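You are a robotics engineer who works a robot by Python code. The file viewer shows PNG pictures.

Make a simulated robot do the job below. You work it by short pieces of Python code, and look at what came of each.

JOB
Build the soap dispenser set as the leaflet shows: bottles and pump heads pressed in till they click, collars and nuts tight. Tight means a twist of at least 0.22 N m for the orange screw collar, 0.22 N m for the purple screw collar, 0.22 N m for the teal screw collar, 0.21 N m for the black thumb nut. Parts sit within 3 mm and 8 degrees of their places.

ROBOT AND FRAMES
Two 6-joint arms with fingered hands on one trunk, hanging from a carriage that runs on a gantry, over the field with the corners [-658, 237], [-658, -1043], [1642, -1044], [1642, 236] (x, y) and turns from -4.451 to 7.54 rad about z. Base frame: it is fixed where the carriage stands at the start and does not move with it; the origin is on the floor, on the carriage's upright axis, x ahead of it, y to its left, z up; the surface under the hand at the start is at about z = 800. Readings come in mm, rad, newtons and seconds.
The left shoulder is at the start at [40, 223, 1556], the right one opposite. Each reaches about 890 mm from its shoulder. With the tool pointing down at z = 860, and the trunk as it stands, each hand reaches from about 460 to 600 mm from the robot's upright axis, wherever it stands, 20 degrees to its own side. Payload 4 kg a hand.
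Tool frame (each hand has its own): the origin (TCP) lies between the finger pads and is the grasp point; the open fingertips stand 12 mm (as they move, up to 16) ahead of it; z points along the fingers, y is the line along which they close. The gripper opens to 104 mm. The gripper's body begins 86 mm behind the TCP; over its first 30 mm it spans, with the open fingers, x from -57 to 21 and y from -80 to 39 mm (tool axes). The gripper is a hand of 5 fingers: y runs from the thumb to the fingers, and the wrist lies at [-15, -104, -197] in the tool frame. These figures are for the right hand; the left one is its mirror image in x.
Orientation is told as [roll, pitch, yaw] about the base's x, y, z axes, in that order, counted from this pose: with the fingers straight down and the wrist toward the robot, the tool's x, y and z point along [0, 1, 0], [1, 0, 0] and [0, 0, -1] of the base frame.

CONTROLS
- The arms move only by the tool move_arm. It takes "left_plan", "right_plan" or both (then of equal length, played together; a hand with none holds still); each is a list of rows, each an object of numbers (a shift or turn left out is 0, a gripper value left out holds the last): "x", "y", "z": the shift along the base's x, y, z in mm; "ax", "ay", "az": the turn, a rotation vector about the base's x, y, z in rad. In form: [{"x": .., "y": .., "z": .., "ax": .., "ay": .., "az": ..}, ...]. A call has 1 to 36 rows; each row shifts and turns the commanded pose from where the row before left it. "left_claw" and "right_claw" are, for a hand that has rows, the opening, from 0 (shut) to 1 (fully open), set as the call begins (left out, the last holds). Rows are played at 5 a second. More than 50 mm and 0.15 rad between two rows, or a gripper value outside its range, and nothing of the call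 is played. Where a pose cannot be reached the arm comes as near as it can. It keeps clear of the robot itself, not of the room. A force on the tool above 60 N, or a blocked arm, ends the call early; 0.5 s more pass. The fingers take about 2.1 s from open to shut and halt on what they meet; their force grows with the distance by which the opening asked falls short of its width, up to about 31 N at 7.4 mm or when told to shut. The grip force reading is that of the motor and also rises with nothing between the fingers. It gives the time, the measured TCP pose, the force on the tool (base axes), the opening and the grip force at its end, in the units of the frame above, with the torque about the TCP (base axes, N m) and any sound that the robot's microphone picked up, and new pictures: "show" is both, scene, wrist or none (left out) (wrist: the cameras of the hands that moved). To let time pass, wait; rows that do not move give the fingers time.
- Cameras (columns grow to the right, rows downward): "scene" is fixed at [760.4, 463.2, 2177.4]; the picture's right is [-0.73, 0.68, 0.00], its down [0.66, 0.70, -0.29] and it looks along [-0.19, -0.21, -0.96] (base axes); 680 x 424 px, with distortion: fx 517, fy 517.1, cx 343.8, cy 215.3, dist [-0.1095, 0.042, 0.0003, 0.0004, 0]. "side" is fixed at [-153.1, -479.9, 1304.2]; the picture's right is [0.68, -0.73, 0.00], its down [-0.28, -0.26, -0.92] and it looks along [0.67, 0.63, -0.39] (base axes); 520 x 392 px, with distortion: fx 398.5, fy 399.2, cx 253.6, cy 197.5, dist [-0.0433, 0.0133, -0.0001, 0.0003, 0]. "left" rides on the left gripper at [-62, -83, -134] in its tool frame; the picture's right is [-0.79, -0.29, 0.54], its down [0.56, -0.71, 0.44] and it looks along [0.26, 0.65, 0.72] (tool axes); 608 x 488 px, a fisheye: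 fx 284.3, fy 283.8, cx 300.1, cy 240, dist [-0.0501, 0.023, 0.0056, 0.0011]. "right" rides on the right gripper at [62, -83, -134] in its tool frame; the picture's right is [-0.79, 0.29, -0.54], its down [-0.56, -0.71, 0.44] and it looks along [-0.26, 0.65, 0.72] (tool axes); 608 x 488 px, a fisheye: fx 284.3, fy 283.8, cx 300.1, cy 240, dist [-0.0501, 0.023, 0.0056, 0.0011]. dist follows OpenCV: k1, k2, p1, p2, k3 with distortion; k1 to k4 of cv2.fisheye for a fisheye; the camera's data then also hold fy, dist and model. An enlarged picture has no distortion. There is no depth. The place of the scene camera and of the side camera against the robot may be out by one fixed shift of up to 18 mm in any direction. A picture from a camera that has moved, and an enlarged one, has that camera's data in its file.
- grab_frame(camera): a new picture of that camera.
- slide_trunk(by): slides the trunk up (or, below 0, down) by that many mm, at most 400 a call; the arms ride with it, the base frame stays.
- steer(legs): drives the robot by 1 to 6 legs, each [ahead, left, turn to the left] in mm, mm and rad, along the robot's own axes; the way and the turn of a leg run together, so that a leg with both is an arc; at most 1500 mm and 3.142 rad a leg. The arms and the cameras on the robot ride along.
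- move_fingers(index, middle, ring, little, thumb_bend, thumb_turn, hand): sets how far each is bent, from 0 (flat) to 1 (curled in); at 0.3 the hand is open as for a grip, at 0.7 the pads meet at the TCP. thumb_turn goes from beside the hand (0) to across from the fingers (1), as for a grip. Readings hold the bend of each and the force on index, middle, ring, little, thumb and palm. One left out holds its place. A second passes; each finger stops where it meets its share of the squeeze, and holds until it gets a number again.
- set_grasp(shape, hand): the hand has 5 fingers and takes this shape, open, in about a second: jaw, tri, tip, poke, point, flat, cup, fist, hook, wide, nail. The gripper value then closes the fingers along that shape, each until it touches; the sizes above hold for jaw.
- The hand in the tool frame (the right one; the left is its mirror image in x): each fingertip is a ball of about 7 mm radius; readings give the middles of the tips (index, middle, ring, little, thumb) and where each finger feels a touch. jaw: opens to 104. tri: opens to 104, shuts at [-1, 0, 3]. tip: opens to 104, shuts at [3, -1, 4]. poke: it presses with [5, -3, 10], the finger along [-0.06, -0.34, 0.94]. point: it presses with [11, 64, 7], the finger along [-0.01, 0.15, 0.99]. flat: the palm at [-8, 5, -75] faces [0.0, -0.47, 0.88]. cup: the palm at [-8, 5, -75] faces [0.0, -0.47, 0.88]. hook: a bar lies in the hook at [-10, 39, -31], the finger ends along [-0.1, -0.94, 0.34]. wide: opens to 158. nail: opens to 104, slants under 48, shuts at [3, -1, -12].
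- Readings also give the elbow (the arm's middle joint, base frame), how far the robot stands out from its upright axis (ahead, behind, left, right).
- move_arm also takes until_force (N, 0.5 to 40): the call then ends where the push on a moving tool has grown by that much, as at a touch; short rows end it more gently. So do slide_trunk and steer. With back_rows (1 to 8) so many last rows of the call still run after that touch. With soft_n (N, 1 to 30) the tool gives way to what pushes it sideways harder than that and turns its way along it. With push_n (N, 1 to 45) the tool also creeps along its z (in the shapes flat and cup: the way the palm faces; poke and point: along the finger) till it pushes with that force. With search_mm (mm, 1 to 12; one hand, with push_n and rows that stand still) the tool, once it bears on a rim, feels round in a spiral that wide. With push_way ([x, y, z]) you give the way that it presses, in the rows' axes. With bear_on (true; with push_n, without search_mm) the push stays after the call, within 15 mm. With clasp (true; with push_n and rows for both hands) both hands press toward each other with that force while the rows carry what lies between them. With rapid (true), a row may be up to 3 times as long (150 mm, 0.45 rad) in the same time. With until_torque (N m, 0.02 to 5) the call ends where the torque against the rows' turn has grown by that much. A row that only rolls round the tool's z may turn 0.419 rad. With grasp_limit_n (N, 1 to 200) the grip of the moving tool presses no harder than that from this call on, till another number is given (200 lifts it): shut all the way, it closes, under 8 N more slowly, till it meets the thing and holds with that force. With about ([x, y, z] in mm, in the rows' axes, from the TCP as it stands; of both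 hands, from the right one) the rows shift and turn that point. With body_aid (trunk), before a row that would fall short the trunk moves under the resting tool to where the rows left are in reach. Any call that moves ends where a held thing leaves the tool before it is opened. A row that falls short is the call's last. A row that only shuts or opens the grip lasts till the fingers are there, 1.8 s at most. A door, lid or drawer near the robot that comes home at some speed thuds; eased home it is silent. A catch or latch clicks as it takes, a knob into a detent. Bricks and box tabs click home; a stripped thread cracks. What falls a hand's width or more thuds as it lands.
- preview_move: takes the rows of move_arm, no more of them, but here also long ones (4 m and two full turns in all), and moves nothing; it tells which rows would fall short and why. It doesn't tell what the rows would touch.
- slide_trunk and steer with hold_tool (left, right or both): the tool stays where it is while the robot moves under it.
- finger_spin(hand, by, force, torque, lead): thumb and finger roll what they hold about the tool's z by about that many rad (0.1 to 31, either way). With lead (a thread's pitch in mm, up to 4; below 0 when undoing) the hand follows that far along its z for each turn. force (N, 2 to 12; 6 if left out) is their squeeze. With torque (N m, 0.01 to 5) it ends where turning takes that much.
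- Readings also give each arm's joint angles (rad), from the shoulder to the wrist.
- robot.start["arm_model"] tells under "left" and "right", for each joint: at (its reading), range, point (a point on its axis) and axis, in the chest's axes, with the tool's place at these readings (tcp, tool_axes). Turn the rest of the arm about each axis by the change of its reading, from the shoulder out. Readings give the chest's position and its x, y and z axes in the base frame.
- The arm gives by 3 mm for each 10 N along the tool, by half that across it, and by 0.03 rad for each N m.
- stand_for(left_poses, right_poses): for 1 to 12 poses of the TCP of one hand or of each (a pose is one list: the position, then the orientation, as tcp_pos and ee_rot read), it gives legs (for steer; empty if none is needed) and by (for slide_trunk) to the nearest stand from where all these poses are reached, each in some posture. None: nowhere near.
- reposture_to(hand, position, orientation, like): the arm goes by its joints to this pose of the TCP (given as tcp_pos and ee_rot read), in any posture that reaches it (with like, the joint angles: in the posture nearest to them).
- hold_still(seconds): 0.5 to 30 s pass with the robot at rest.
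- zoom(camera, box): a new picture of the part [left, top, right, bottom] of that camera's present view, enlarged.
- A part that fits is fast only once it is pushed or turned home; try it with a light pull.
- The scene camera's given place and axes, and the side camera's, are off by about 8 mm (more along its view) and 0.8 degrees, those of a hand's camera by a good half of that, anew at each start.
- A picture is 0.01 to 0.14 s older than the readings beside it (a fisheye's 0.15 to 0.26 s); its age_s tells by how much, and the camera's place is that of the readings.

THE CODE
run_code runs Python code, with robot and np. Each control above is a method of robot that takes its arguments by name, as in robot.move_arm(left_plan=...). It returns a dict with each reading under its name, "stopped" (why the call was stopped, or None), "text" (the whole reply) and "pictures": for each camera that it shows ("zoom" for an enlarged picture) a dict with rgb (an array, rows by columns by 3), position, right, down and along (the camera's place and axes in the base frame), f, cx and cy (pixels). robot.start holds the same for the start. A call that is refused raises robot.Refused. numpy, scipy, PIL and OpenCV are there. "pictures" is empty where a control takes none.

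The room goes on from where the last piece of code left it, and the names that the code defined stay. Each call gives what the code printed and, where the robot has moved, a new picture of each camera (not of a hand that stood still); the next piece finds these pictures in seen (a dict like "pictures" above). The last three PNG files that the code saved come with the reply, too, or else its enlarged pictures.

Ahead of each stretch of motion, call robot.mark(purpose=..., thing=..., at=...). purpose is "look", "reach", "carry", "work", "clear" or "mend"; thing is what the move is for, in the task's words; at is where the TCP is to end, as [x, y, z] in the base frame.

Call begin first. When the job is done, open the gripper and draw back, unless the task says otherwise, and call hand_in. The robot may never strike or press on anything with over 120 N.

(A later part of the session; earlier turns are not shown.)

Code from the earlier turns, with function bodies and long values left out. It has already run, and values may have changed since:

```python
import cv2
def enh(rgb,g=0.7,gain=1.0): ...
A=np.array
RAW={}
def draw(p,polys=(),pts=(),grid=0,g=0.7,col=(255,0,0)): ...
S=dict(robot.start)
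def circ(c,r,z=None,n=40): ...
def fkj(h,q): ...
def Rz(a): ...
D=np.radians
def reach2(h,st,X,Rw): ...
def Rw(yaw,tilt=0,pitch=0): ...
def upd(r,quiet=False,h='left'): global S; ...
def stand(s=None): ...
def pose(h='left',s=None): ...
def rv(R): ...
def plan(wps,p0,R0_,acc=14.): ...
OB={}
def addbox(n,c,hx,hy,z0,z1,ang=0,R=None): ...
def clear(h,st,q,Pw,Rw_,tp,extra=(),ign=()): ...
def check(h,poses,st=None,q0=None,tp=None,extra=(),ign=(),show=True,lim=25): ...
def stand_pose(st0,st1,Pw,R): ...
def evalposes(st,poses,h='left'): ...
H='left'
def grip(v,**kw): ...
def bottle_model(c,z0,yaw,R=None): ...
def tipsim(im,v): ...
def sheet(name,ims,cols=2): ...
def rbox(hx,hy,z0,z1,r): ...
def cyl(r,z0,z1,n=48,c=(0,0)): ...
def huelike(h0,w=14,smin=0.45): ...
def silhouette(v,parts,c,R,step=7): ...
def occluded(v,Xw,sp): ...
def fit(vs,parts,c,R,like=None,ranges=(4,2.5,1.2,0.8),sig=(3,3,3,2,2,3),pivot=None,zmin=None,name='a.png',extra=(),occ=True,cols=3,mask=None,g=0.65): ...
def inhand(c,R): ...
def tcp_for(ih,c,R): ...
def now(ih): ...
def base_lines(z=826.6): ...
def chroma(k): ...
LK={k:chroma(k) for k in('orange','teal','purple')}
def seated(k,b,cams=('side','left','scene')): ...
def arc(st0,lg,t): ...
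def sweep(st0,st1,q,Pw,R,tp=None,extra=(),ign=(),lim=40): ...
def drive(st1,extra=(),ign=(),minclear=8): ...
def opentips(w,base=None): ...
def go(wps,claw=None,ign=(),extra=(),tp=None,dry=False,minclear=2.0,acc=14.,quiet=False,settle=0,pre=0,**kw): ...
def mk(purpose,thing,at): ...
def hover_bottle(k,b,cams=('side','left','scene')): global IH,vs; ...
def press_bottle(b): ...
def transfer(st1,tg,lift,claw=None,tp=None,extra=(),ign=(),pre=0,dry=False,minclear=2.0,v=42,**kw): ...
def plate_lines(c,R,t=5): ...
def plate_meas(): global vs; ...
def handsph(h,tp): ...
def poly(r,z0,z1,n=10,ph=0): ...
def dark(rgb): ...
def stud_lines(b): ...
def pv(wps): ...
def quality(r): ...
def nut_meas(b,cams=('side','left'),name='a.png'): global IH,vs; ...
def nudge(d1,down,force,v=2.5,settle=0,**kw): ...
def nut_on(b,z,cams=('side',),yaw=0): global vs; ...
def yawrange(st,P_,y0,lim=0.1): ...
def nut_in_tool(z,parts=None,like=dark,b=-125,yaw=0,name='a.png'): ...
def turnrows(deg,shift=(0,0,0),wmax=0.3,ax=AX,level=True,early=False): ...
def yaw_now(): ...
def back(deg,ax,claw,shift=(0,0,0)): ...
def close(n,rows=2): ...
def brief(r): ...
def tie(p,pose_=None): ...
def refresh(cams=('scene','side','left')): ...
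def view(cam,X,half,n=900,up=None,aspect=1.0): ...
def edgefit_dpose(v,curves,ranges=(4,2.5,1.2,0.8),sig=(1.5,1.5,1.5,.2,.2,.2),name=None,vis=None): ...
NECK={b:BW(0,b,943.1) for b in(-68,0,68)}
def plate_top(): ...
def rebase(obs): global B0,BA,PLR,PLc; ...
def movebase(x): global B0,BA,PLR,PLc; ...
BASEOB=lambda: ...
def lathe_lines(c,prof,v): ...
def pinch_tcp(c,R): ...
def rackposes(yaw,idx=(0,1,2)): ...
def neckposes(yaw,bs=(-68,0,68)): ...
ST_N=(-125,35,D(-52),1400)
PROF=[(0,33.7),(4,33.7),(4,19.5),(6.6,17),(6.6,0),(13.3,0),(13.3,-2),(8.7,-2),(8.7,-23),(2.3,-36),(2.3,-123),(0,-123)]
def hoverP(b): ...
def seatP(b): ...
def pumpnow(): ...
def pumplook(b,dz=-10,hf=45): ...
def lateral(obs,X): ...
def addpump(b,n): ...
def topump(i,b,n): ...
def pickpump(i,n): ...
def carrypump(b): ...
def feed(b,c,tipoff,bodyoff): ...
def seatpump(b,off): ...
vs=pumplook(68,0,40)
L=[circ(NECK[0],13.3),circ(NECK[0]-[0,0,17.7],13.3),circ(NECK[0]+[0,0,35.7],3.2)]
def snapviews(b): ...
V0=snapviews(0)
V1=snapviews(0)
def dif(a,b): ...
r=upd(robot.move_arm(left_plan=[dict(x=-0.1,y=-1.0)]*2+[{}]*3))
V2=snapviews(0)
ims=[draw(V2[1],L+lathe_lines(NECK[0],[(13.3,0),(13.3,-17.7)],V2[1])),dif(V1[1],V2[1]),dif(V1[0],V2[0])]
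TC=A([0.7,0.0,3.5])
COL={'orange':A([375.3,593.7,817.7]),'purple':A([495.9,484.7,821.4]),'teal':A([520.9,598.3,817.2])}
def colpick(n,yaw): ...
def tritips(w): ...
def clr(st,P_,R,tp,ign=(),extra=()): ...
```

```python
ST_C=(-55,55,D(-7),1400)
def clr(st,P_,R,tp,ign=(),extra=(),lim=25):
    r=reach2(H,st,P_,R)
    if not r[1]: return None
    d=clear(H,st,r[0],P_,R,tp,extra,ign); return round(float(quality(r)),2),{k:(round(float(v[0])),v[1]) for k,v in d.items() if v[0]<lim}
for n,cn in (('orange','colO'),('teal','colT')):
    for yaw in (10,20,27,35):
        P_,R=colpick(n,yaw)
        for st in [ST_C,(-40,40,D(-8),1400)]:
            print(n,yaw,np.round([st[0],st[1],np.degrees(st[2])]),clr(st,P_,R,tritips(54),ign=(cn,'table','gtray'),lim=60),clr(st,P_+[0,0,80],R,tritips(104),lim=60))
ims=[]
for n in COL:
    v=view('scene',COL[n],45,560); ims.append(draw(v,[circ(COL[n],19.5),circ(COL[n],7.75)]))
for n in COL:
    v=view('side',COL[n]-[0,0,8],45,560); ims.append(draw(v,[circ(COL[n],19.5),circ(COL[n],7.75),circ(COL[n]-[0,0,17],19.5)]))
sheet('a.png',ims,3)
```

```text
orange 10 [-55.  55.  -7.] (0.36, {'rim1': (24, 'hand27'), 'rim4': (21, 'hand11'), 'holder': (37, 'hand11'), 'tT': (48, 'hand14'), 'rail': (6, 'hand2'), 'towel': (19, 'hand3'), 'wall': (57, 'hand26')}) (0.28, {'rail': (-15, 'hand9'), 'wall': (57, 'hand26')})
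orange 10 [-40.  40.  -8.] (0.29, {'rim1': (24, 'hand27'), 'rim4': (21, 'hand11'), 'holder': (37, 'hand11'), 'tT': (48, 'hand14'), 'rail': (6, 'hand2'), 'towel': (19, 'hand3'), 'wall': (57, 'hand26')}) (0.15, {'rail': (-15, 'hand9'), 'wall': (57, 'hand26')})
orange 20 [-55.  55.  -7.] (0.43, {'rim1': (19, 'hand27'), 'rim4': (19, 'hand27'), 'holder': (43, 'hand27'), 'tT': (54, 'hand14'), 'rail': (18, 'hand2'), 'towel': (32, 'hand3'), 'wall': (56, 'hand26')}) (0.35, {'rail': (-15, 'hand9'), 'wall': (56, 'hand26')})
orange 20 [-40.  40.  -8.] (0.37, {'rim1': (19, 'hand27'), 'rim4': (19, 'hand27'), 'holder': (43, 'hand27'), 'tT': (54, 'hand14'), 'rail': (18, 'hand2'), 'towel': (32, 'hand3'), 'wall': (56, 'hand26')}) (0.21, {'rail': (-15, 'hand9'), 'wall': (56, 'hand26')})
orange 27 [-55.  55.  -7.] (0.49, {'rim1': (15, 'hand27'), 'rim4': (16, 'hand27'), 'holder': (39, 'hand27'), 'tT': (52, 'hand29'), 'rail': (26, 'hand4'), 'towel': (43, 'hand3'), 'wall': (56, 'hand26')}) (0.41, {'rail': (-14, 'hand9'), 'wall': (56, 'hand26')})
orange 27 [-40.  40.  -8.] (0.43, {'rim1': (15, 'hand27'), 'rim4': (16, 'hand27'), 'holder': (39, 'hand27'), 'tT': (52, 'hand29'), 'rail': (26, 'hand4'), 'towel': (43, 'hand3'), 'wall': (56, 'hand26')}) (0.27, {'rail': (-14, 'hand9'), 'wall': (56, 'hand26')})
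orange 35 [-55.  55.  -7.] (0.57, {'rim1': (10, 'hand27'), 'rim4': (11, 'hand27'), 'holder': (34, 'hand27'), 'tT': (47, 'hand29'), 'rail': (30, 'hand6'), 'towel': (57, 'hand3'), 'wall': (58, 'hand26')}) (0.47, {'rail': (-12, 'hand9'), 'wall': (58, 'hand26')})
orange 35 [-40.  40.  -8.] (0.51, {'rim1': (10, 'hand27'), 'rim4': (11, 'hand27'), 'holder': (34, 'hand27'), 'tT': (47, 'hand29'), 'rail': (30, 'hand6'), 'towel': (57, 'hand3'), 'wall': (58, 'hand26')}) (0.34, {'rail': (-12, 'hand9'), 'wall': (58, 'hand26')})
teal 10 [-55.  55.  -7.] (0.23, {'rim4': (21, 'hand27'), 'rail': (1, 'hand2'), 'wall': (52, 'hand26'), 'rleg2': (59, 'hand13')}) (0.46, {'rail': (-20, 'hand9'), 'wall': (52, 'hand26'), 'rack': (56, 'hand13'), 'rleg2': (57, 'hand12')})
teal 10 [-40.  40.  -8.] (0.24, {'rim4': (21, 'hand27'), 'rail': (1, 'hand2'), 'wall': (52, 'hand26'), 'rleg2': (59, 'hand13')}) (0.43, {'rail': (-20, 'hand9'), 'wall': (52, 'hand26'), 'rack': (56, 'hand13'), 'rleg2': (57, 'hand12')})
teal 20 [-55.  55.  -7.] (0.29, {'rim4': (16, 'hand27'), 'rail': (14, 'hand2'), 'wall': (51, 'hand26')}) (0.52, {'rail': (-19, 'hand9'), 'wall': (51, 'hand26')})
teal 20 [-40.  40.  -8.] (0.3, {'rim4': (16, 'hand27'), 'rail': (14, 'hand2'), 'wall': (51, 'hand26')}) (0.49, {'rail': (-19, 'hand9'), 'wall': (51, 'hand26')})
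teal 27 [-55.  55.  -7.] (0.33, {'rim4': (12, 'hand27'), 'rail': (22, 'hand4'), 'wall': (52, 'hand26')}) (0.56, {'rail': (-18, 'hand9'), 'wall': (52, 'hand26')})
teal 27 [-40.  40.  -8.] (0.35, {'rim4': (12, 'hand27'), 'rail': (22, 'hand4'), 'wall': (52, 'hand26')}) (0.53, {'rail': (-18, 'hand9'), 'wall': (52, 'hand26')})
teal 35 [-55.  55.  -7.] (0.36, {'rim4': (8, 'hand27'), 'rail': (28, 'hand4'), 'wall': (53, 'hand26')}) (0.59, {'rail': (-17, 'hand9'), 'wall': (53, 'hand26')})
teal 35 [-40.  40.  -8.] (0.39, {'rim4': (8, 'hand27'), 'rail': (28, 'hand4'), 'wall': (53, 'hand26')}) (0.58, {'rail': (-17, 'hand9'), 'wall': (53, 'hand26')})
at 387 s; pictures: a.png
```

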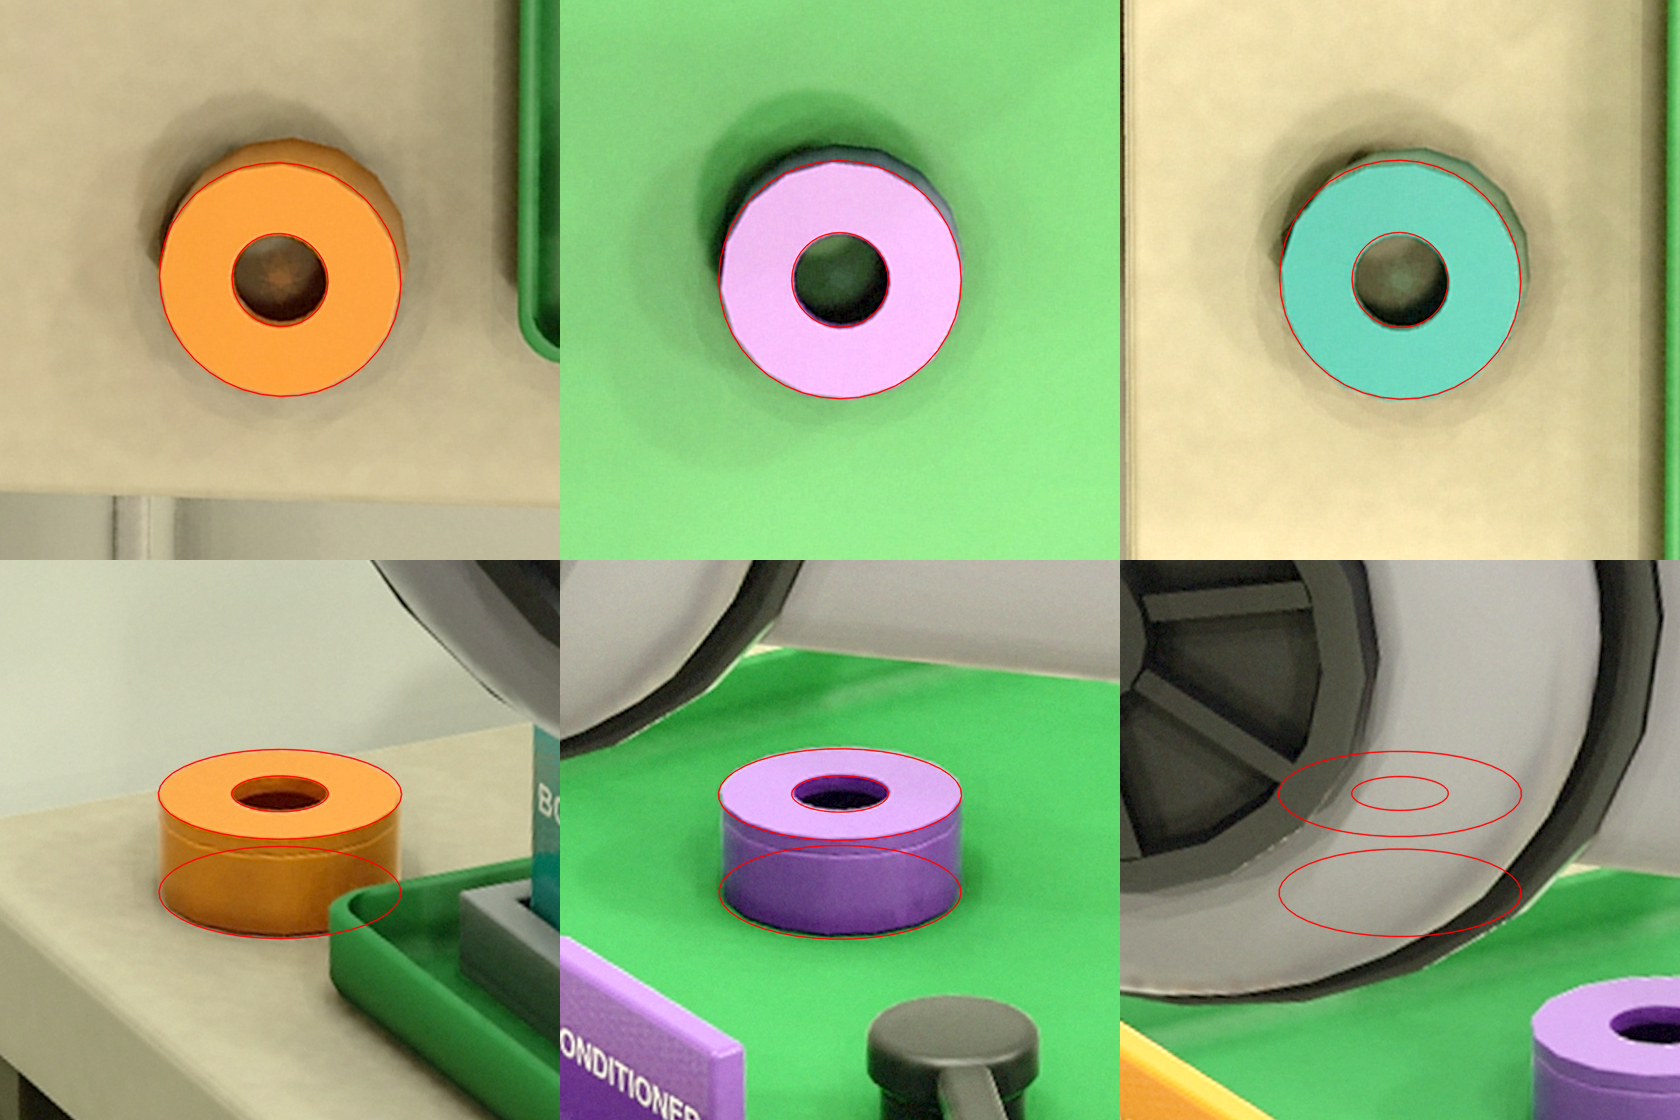

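```python
for i,(X_,r_) in enumerate(handsph(H,tritips(54))): print(i,np.round(X_),r_)
RL=[[A([x,650,975]) for x in (-50,570)]]
ims=[]; vr={}
for cam,X_,hf in (('scene',[400,660,975],110),('scene',[560,670,975],80),('side',[300,660,975],110)):
    v=view(cam,A(X_,float),hf,560); vr[(cam,X_[0])]=v; ims.append(draw(v,RL+[[A([x,638,975]) for x in (-50,570)],[A([x,662,975]) for x in (-50,570)]],grid=50))
sheet('a.png',ims,3)
```

```text
0 [ -65.  -92. -145.] 20
1 [ -35.  -85. -148.] 10
2 [  15.  -71. -153.] 37
3 [  15. -104. -197.] 46
4 [  15.  -47. -121.] 32
5 [   2.  -15. -100.] 22
6 [  32.  -15. -100.] 22
7 [ -8.  12. -88.] 15
8 [ 18.  14. -88.] 15
9 [ 44.  10. -88.] 15
10 [  0. -35. -85.] 19
11 [-8. 34.  4.] 7.2
12 [ -9.  39. -13.] 8.5
13 [-10.  40. -34.] 9.5
14 [-10.  32. -53.] 10
15 [10. 34.  4.] 7.2
16 [ 10.  44. -19.] 9
17 [ 10.  50. -41.] 11
18 [ 10.  36. -61.] 11
19 [ 26.  -7. -55.] 7.2
20 [ 27.  -4. -38.] 8.5
21 [ 29.  22. -41.] 9
22 [ 30.  22. -60.] 10
23 [ 42. -10. -62.] 7.2
24 [ 43.  -7. -45.] 8.5
25 [ 46.  12. -47.] 9
26 [ 48.  17. -64.] 10
27 [  0. -34.   3.] 8.2
28 [  0. -39. -22.] 10
29 [  0. -39. -52.] 13
at 387 s; pictures: a.png
```

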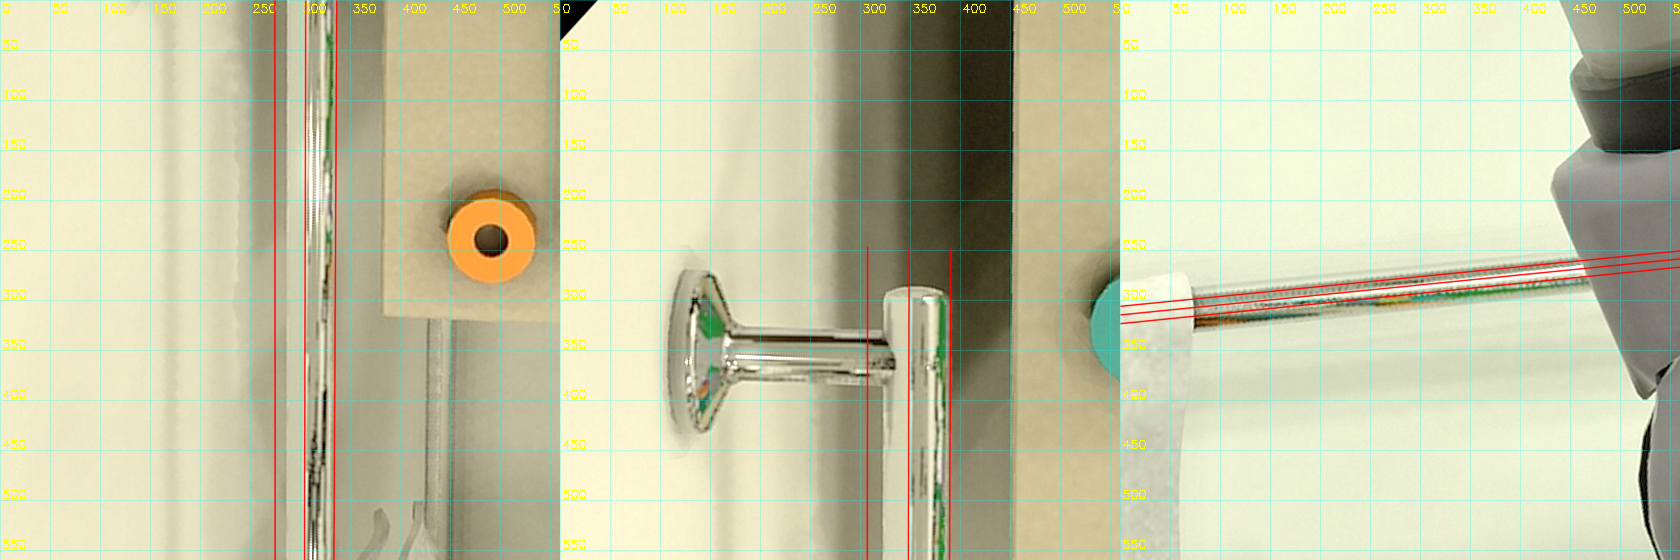

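```python
addbox('rail',(255,648.3),305,9.8,963.5,984.5)
def visible(st,P_,R,tp,Xs,cams=('side','scene')):
    r=reach2(H,st,P_,R); q=r[0]
    sp=[(P_+R@X_,r_) for X_,r_ in handsph(H,tp)]
    ps=fkj(H,q)[3]@Rz(st[2]).T+A([st[0],st[1],st[3]])
    for t in np.linspace(0,1,8): sp.append((ps[2]+t*(ps[4]-ps[2]),50)); sp.append((ps[1]+t*(ps[2]-ps[1]),60))
    return [round(1-occluded(RAW[c],Xs,sp).mean(),2) for c in cams]
for b in (-68,0,68):
    cc=NECK[b]+[0,0,22]; Xs=np.r_[circ(cc,19.5),circ(cc-[0,0,17],19.5)]
    print(b,[(yaw,visible(ST_N,cc-[0,0,2.5],Rw(yaw),tritips(35),Xs)) for yaw in (-25,-5,15,35,50)])
RC=Rw(30); HC=A([405,480,1005.])
p0,R_=pose(); lift=[(p0+[0,0,52],R_,22,16)]
q=transfer(ST_C,(HC,RC),lift,tp=tritips(104),ign=('pumpP','purpleN'),dry=True)
def colpath(n,R):
    G=COL[n]-[0,0,6.0]-R@TC
    if n=='purple': return [(G+[0,0,45],R,35,25),(G,R,12)],G
    return [(A([G[0]+6,548,880]),R,35,25),(G+[0,0,26],R,18,12),(G,R,9)],G
wps,G=colpath('orange',RC); ps=plan(wps,HC,RC); check(H,ps,st=ST_C,q0=q,tp=tritips(55),ign=('table','colO'),lim=40)
```

```text
-68 [(-25, [np.float64(0.79), np.float64(0.26)]), (-5, [np.float64(0.63), np.float64(0.09)]), (15, [np.float64(0.88), np.float64(0.17)]), (35, [np.float64(0.77), np.float64(0.2)]), (50, [np.float64(0.65), np.float64(0.22)])]
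0 [(-25, [np.float64(0.87), np.float64(0.13)]), (-5, [np.float64(0.67), np.float64(0.05)]), (15, [np.float64(0.83), np.float64(0.15)]), (35, [np.float64(0.8), np.float64(0.21)]), (50, [np.float64(0.67), np.float64(0.27)])]
68 [(-25, [np.float64(0.87), np.float64(0.09)]), (-5, [np.float64(0.71), np.float64(0.04)]), (15, [np.float64(0.82), np.float64(0.1)]), (35, [np.float64(0.8), np.float64(0.17)]), (50, [np.float64(0.72), np.float64(0.23)])]
   arm first to [ 498.25    0.5  1005.6 ] [  0.   0. -16.]
left 9 rows; unreachable [] margins [0.86 0.64 0.41 2.65 0.55 1.93] min|q6| 1.31 max dq 0.14 near: {}
sweep [53.73 55.11  0.8 ] near: {}
left 12 rows; unreachable [] margins [0.77 1.05 0.43 2.66 0.72 1.92] min|q6| 0.65 max dq 0.11 near: {'tT': (35.3, 'hand11', 5), 'rail': (13.4, 'hand9', 7), 'rim1': (13.2, 'hand27', 11), 'rim4': (14.1, 'hand27', 11), 'gtray': (15.9, 'hand27', 11), 'holder': (37.5, 'hand27', 10)}
at 387 s; pictures: none, as the robot has not moved
```

```python
p0,R_=pose(); mk('clear','pump',p0+[0,0,52])
pe,Re=stand_pose(ST_C,stand(),HC,RC)
r=go(lift+[(pe,Re,42)],claw=0.32,tp=opentips(32),pre=2,ign=('pumpP','purpleN')); assert not r['stopped']
print([l for l in r['text'].splitlines() if 'heard' in l])
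mk('reach','orange screw collar',G)
r=upd(robot.set_grasp(shape='tri',hand='left')); print(S['left_fingertips'])
r=drive(ST_C); print(pose()[0]-HC,yaw_now())
refresh(); ims=[]
for b in (-68,0,68):
    v=view('side',NECK[b]+[0,0,12],32,540); ims.append(draw(v,lathe_lines(NECK[b]+[0,0,2],PROF[:7],v)+lathe_lines(NECK[b],[(13.3,0),(13.3,-17.7)],v)))
for b in (-68,0,68):
    v=view('scene',NECK[b]+[0,0,12],32,540); ims.append(draw(v,[circ(NECK[b]+[0,0,2],13.3),circ(NECK[b]+[0,0,35.7],3.2),circ(NECK[b]+[0,0,-17.7],13.3)]))
sheet('a.png',ims,3)
```

```text
left 9 rows; unreachable [] margins [0.86 0.64 0.41 2.65 0.55 1.93] min|q6| 1.31 max dq 0.14 near: {'pumpT': (18.6, 'hand11', 5)}
t 391.1 stop: None | tcp [497.8, 1.0, 1006.3] rot [  0.1   0.1 -15.7] F [-0.5, 0.8, 0.4] M [-0.03, -0.02, 0.01] w 34.1 gf 0.1 [0.1, 0.1, 0.0, 0.1, 0.1, 0.0]
   >> left joints allow a turn about the tool's z of: [0.349, -1.047]
   off target [-0.45  0.5   0.7 ] [0.13 0.02 0.16]
[]
t 392.0 stop: None | tcp [497.9, 1.4, 1006.3] rot [  0.2   0.1 -15.8] F [0.0, -0.3, 0.6] M [0.01, 0.0, 0.0] w 94.6 gf 0.1 [0.0, 0.0, 0.1, 0.0, 0.1, 0.1]
[[-11.0, 56.9, 3.9], [10.0, 52.0, 3.2], [25.4, -6.6, -54.9], [42.5, -9.7, -62.3], [0.0, -59.0, 2.8]]
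sweep [53.69 54.97  0.8 ] near: {}
t 395.4 stop: None | tcp [392.7, 492.5, 1006.4] rot [ 0.1  0.1 31.6] F [0.1, -0.2, -0.7] M [-0.05, -0.01, -0.01] w 96.9 gf 0.0 [0.0, 0.0, 0.0, 0.1, 0.0, 0.0]
   stand [ -56.9   57.5   -5.6 1400. ]
[-12.3  12.5   1.4] 31.569974511708363
at 402 s; pictures: scene, right, left, side, a.png
```

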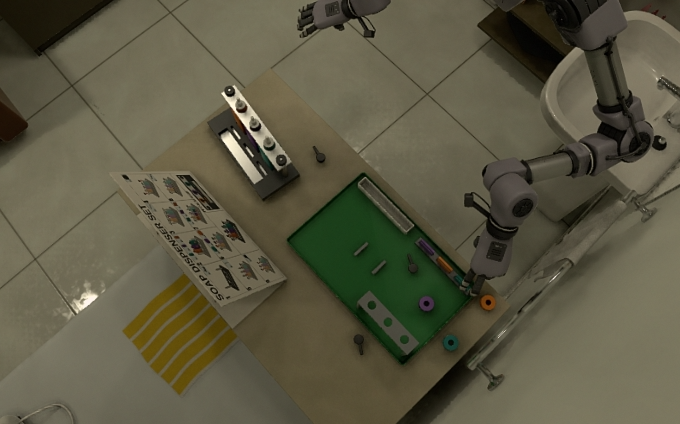

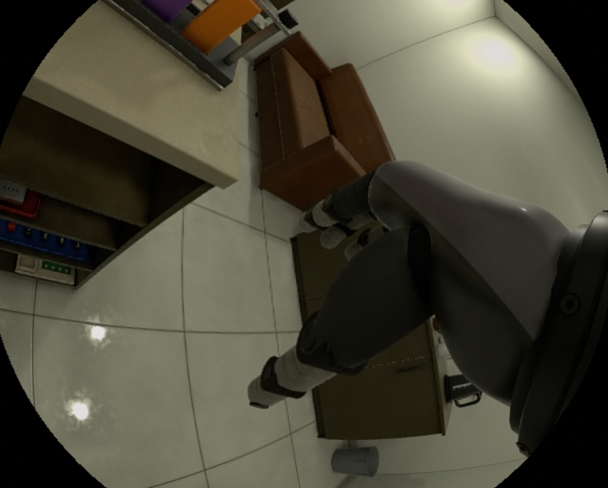

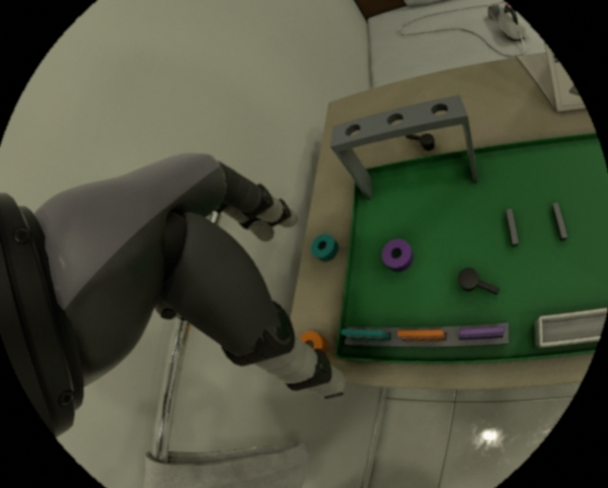

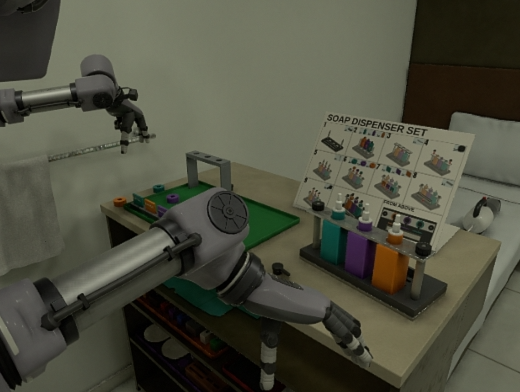

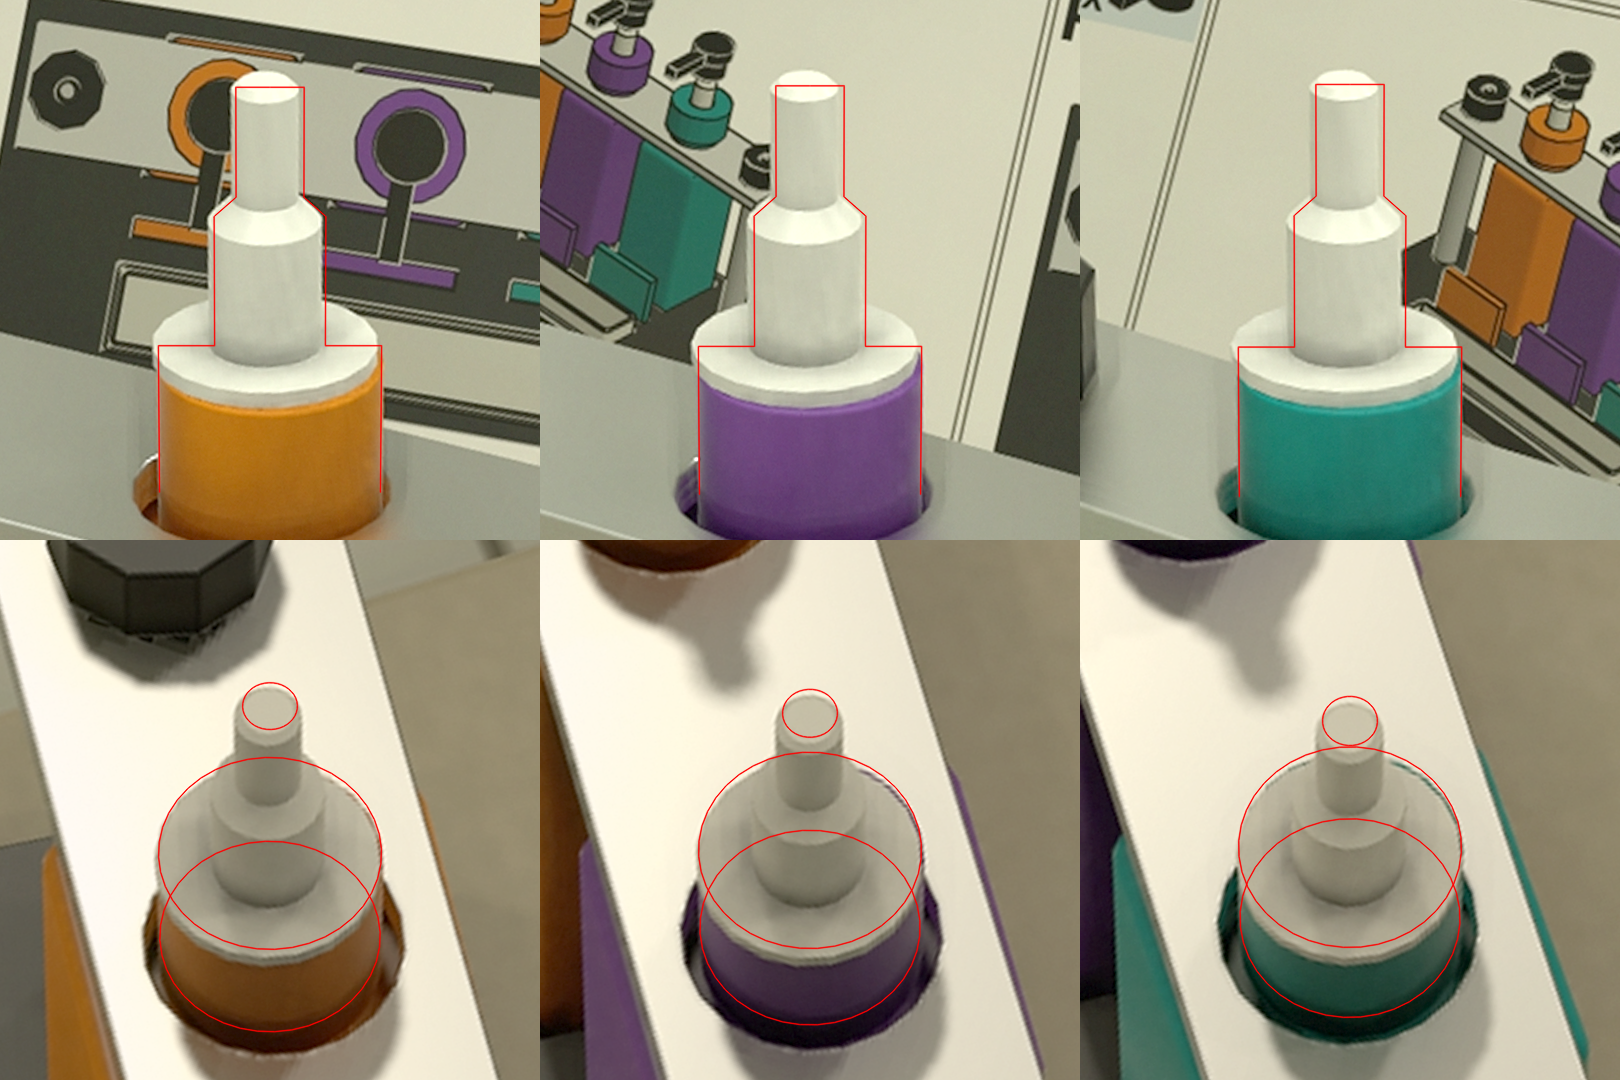

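```python
wps,G=colpath('orange',RC)
r=go(wps,claw=0.53,tp=tritips(60),ign=('table','colO'),minclear=5,settle=1)
print(S['left_fingertips'])
def collook(c,hf=42,cams=('side','left','scene')):
    refresh(); ims=[]; vs={}
    for cam in cams:
        v=view(cam,A(c)-[0,0,6],hf,560); vs[cam]=v; ims.append(tipsim(draw(v,[circ(c,19.5),circ(c,7.75),circ(A(c)-[0,0,17],19.5)]),v))
    sheet('a.png',ims,3); return vs
vs=collook(COL['orange'],50)
```

```text
left 12 rows; unreachable [] margins [0.82 1.02 0.43 2.66 0.7  1.94] min|q6| 0.68 max dq 0.10 near: {'rail': (13.6, 'hand9', 7), 'rim1': (14.1, 'hand27', 11), 'rim4': (15.2, 'hand27', 11), 'gtray': (16.8, 'hand27', 11)}
t 407.2 stop: None | tcp [376.2, 593.1, 815.5] rot [-0.1  0.1 30. ] F [0.1, -0.4, 0.6] M [0.0, -0.03, 0.04] w 55.1 gf 0.1 [0.0, 0.0, 0.1, 0.0, 0.0, 0.1]
   >> left joints allow a turn about the tool's z of: [1.571, -2.094]
   off target [0.55 0.01 0.3 ] [-0.16  0.04 -0.03]
[[-9.3, 34.8, 3.7], [9.6, 35.4, 5.4], [25.4, -6.6, -54.9], [42.5, -9.7, -62.3], [0.1, -35.3, 3.0]]
at 407 s; pictures: scene, left, side, a.png
```

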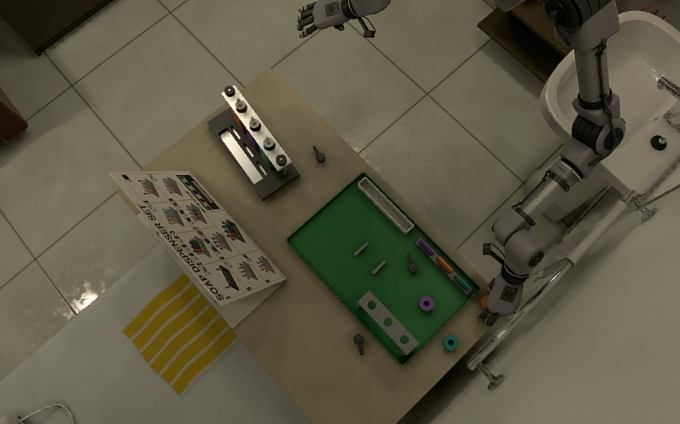

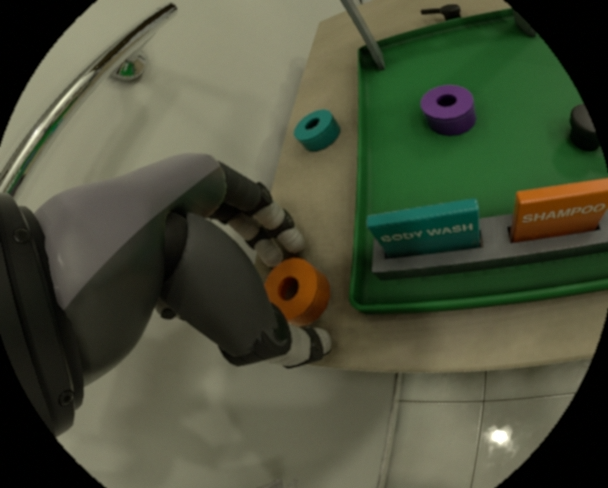

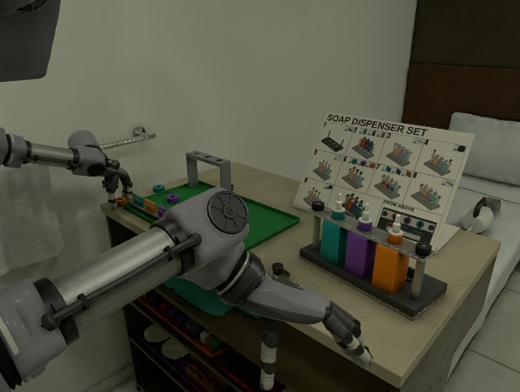

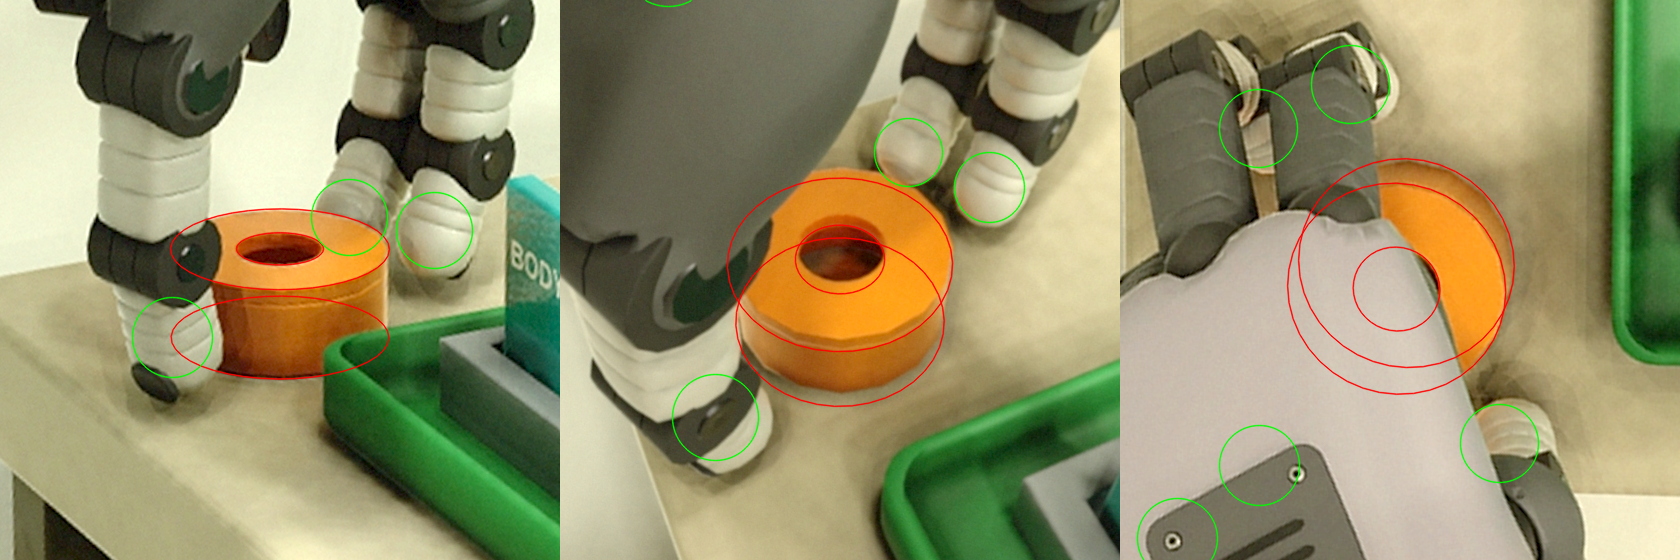

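```python
r=close(8); brief(r); print(S['left_fingertips'])
def circ3(P3):
    P3=A(P3,float)[:,:2]; M=2*(P3[1:]-P3[0]); y=(P3[1:]**2).sum(1)-(P3[0]**2).sum(); c=np.linalg.solve(M,y); return c,np.linalg.norm(P3[0]-c)
print(circ3(A(S['left_fingertips'])[[0,1,4]]))
vs=collook(COL['orange'],36)
```

```text
t 408.9 yaw 30.0 z 815.6 toolF [ 0.47  0.38 -0.8 ] Mz 0.02 w 33.0 [2.3, 2.7, 0.1, 0.0, 5.0, 0.0] |  []
[[-7.5, 21.0, 4.3], [10.6, 22.0, 3.8], [25.6, -7.1, -58.3], [41.0, -10.4, -64.4], [0.9, -25.1, 2.3]]
(array([ 2.79, -0.94]), np.float64(24.23343657869504))
at 409 s; pictures: scene, left, side, a.png
```

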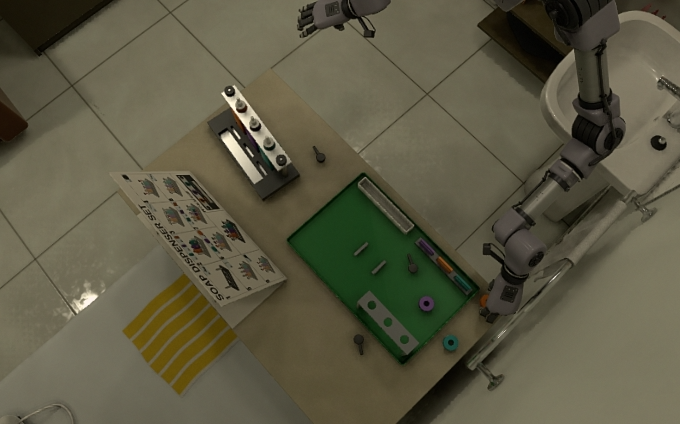

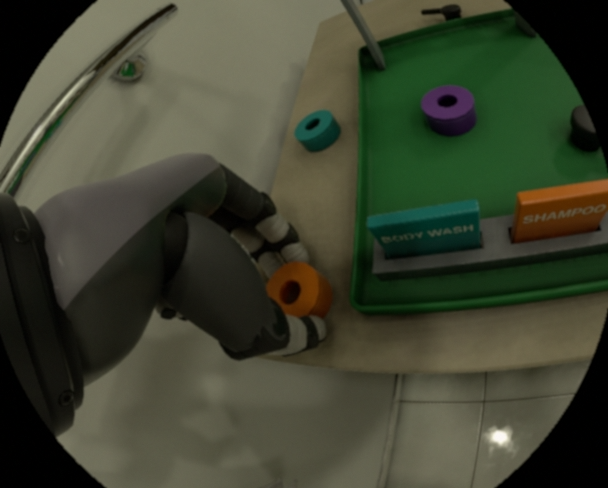

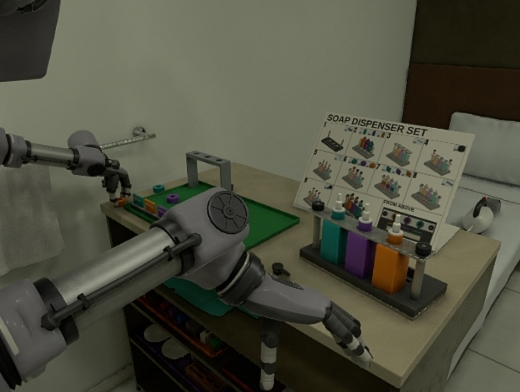

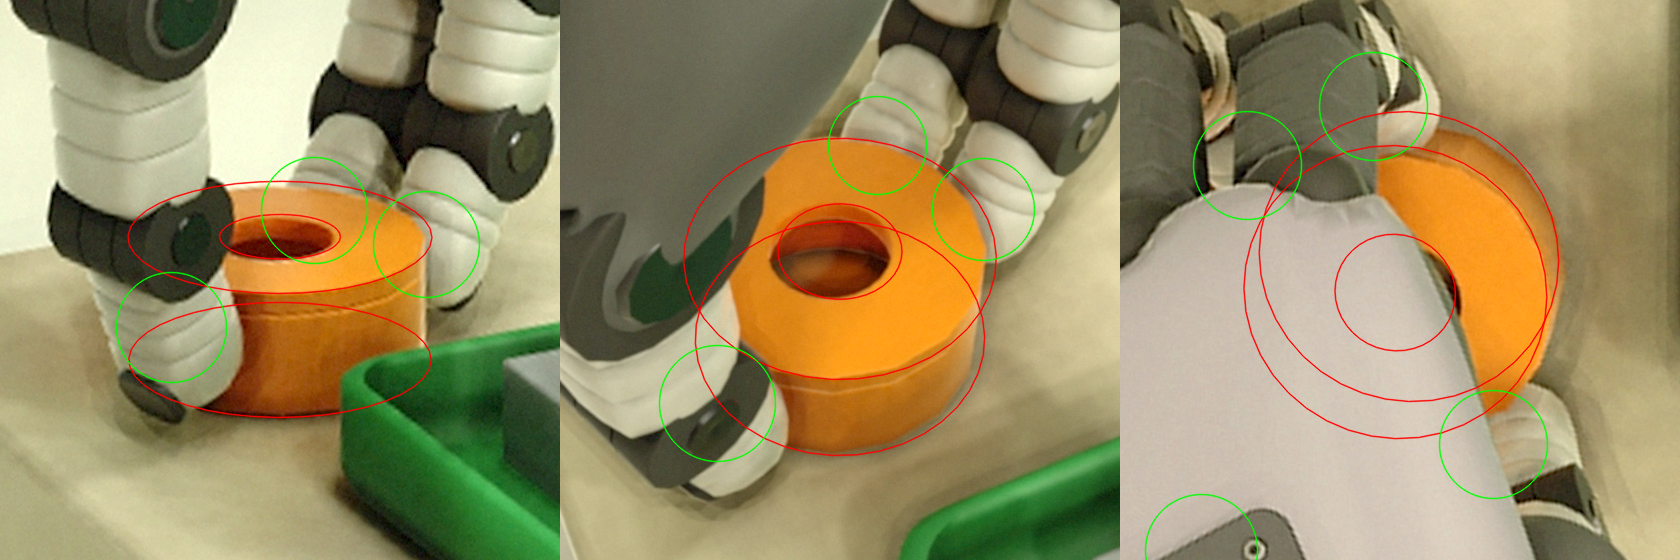

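```python
RS=Rw(35); EXC=[(A([x,y,6.]),9) for x,y in [(11,0),(-11,0),(0,11),(0,-11),(8,8),(-8,8),(8,-8),(-8,-8)]]
TC=A([1.2,-1.2,3.5])
def colhover(b): return A([NECK[b][0],NECK[b][1],1009-6.0])-RS@TC
def colout(n):
    p0,R_=pose()
    if n=='purple': return [(p0+[0,0,60],R_,22,30)]
    return [(p0+[0,0,28],R_,14,12),(A([p0[0]+6,545,882]),R_,30,25)]
OB.pop('colO',None)
q=transfer(ST_N,(colhover(-68),RS),colout('orange'),extra=EXC,ign=('table',),dry=True)
```

```text
arm first to [ 565.6  339.6 1006.5] [ 0.  0. 81.]
left 14 rows; unreachable [] margins [0.85 0.33 0.78 2.15 0.31 1.56] min|q6| 0.70 max dq 0.16 near: {'gtray': (16.9, 'held', 0), 'rim1': (13.9, 'held', 0), 'rim4': (11.4, 'held', 0), 'rail': (12.2, 'hand9', 2), 'tT': (13.6, 'held', 3)}
sweep [-50.34 -53.95  -0.81] near: {'pumpT': (22.6, 'l:held', 0.79), 'pumpP': (13.7, 'l:held', 0.88), 'pumpO': (12.5, 'l:held', 1.0)}
at 409 s; pictures: none, as the robot has not moved
```

```python
mk('carry','orange screw collar',NECK[-68]+[0,0,8])
r=transfer(ST_N,(colhover(-68),RS),colout('orange'),extra=EXC,ign=('table',))
print(pose()[0]-colhover(-68),yaw_now(),S['left_fingertips'],S['left_finger forces'])
CPARTS=[cyl(19.4,-17,0)]
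def colnow():
    p,R=pose(); return p+R@TC+[0,0,6]
def colfit(n,c=None,cams=('side','scene'),hf=38,sig=(4,4,3,2,2,.1),ranges=(4,2.5,1.2,0.8),b=None):
    refresh(); c=colnow() if c is None else c
    vs=[view(cam,c-[0,0,8],hf,560) for cam in cams]
    ex=[circ(A([NECK[b][0],NECK[b][1],c[2]]),19.4),circ(A([NECK[b][0],NECK[b][1],c[2]]),7.75)] if b is not None else []
    cf,Rf=fit(vs,CPARTS,c,np.eye(3),like=LK[n],sig=sig,ranges=ranges,pivot=(0,0,-8),extra=ex)
    print('   axis',Rf[:,2],'in hand',inhand(cf,Rf)[0], '' if b is None else ('off neck',cf-NECK[b])); return cf,Rf
cf,Rf=colfit('orange',cams=('side','scene','left'),b=-68)
```

```text
arm first to [ 565.6  339.6 1006.5] [ 0.  0. 81.]
left 14 rows; unreachable [] margins [0.85 0.33 0.78 2.15 0.31 1.56] min|q6| 0.70 max dq 0.16 near: {'gtray': (16.9, 'held', 0), 'rim1': (13.9, 'held', 0), 'rim4': (11.4, 'held', 0), 'rail': (12.2, 'hand9', 2), 'tT': (13.6, 'held', 3)}
sweep [-50.34 -53.95  -0.81] near: {'pumpT': (22.6, 'l:held', 0.79), 'pumpP': (13.7, 'l:held', 0.88), 'pumpO': (12.5, 'l:held', 1.0)}
left 14 rows; unreachable [] margins [0.85 0.33 0.78 2.15 0.31 1.56] min|q6| 0.70 max dq 0.16 near: {'gtray': (16.9, 'held', 0), 'rim1': (13.9, 'held', 0), 'rim4': (11.4, 'held', 0), 'rail': (12.2, 'hand9', 2), 'tT': (13.6, 'held', 3)}
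t 412.2 stop: None | tcp [566.7, 339.2, 1007.3] rot [ 0.2 -0.1 81.3] F [-0.1, -0.4, -0.3] M [0.01, -0.03, 0.02] w 32.0 gf 7.6 [3.1, 3.5, 0.0, 0.1, 6.4, 0.0]
   >> left joints allow a turn about the tool's z of: [3.316, -0.873]
   off target [ 1.1 -0.4  0.8] [ 0.09  0.22 -0.1 ]
sweep [-50.29 -54.04  -0.81] near: {'pumpT': (23.9, 'l:held', 0.79), 'pumpP': (14.7, 'l:held', 0.88), 'pumpO': (13.3, 'l:held', 1.0)}
t 414.9 stop: None | tcp [507.1, -224.3, 1006.7] rot [ 0.2  0.1 34.4] F [-0.3, -0.4, 0.2] M [0.02, -0.03, -0.01] w 32.0 gf 7.5 [3.4, 3.3, 0.0, 0.0, 6.4, 0.0]
   stand [-124.3   35.4  -52.3 1400.8]
[-1.48 -3.2   0.2 ] 34.37746770784939 [[-7.5, 21.0, 4.3], [10.0, 20.8, 4.0], [27.0, -4.6, -65.7], [42.8, -7.4, -70.7], [-0.9, -25.0, 3.2]] [3.4, 3.3, 0.0, 0.0, 6.4, 0.0]
    side 79 pts, median |e| 0.10 mean -0.04
    scene 10 pts, median |e| 0.17 mean 0.17
    left 76 pts, median |e| 0.19 mean 0.01
   fit [ 505.5  -224.56 1010.92] rpy [-0.49  0.17  0.  ] change [ 0.06 -0.65  1.71 -0.49  0.17  0.  ]
   axis [0.   0.01 1.  ] in hand [ 0.71 -1.47 -4.21] ('off neck', array([-1.41, -3.75, 67.82]))
at 415 s; pictures: scene, right, left, side, a.png
```

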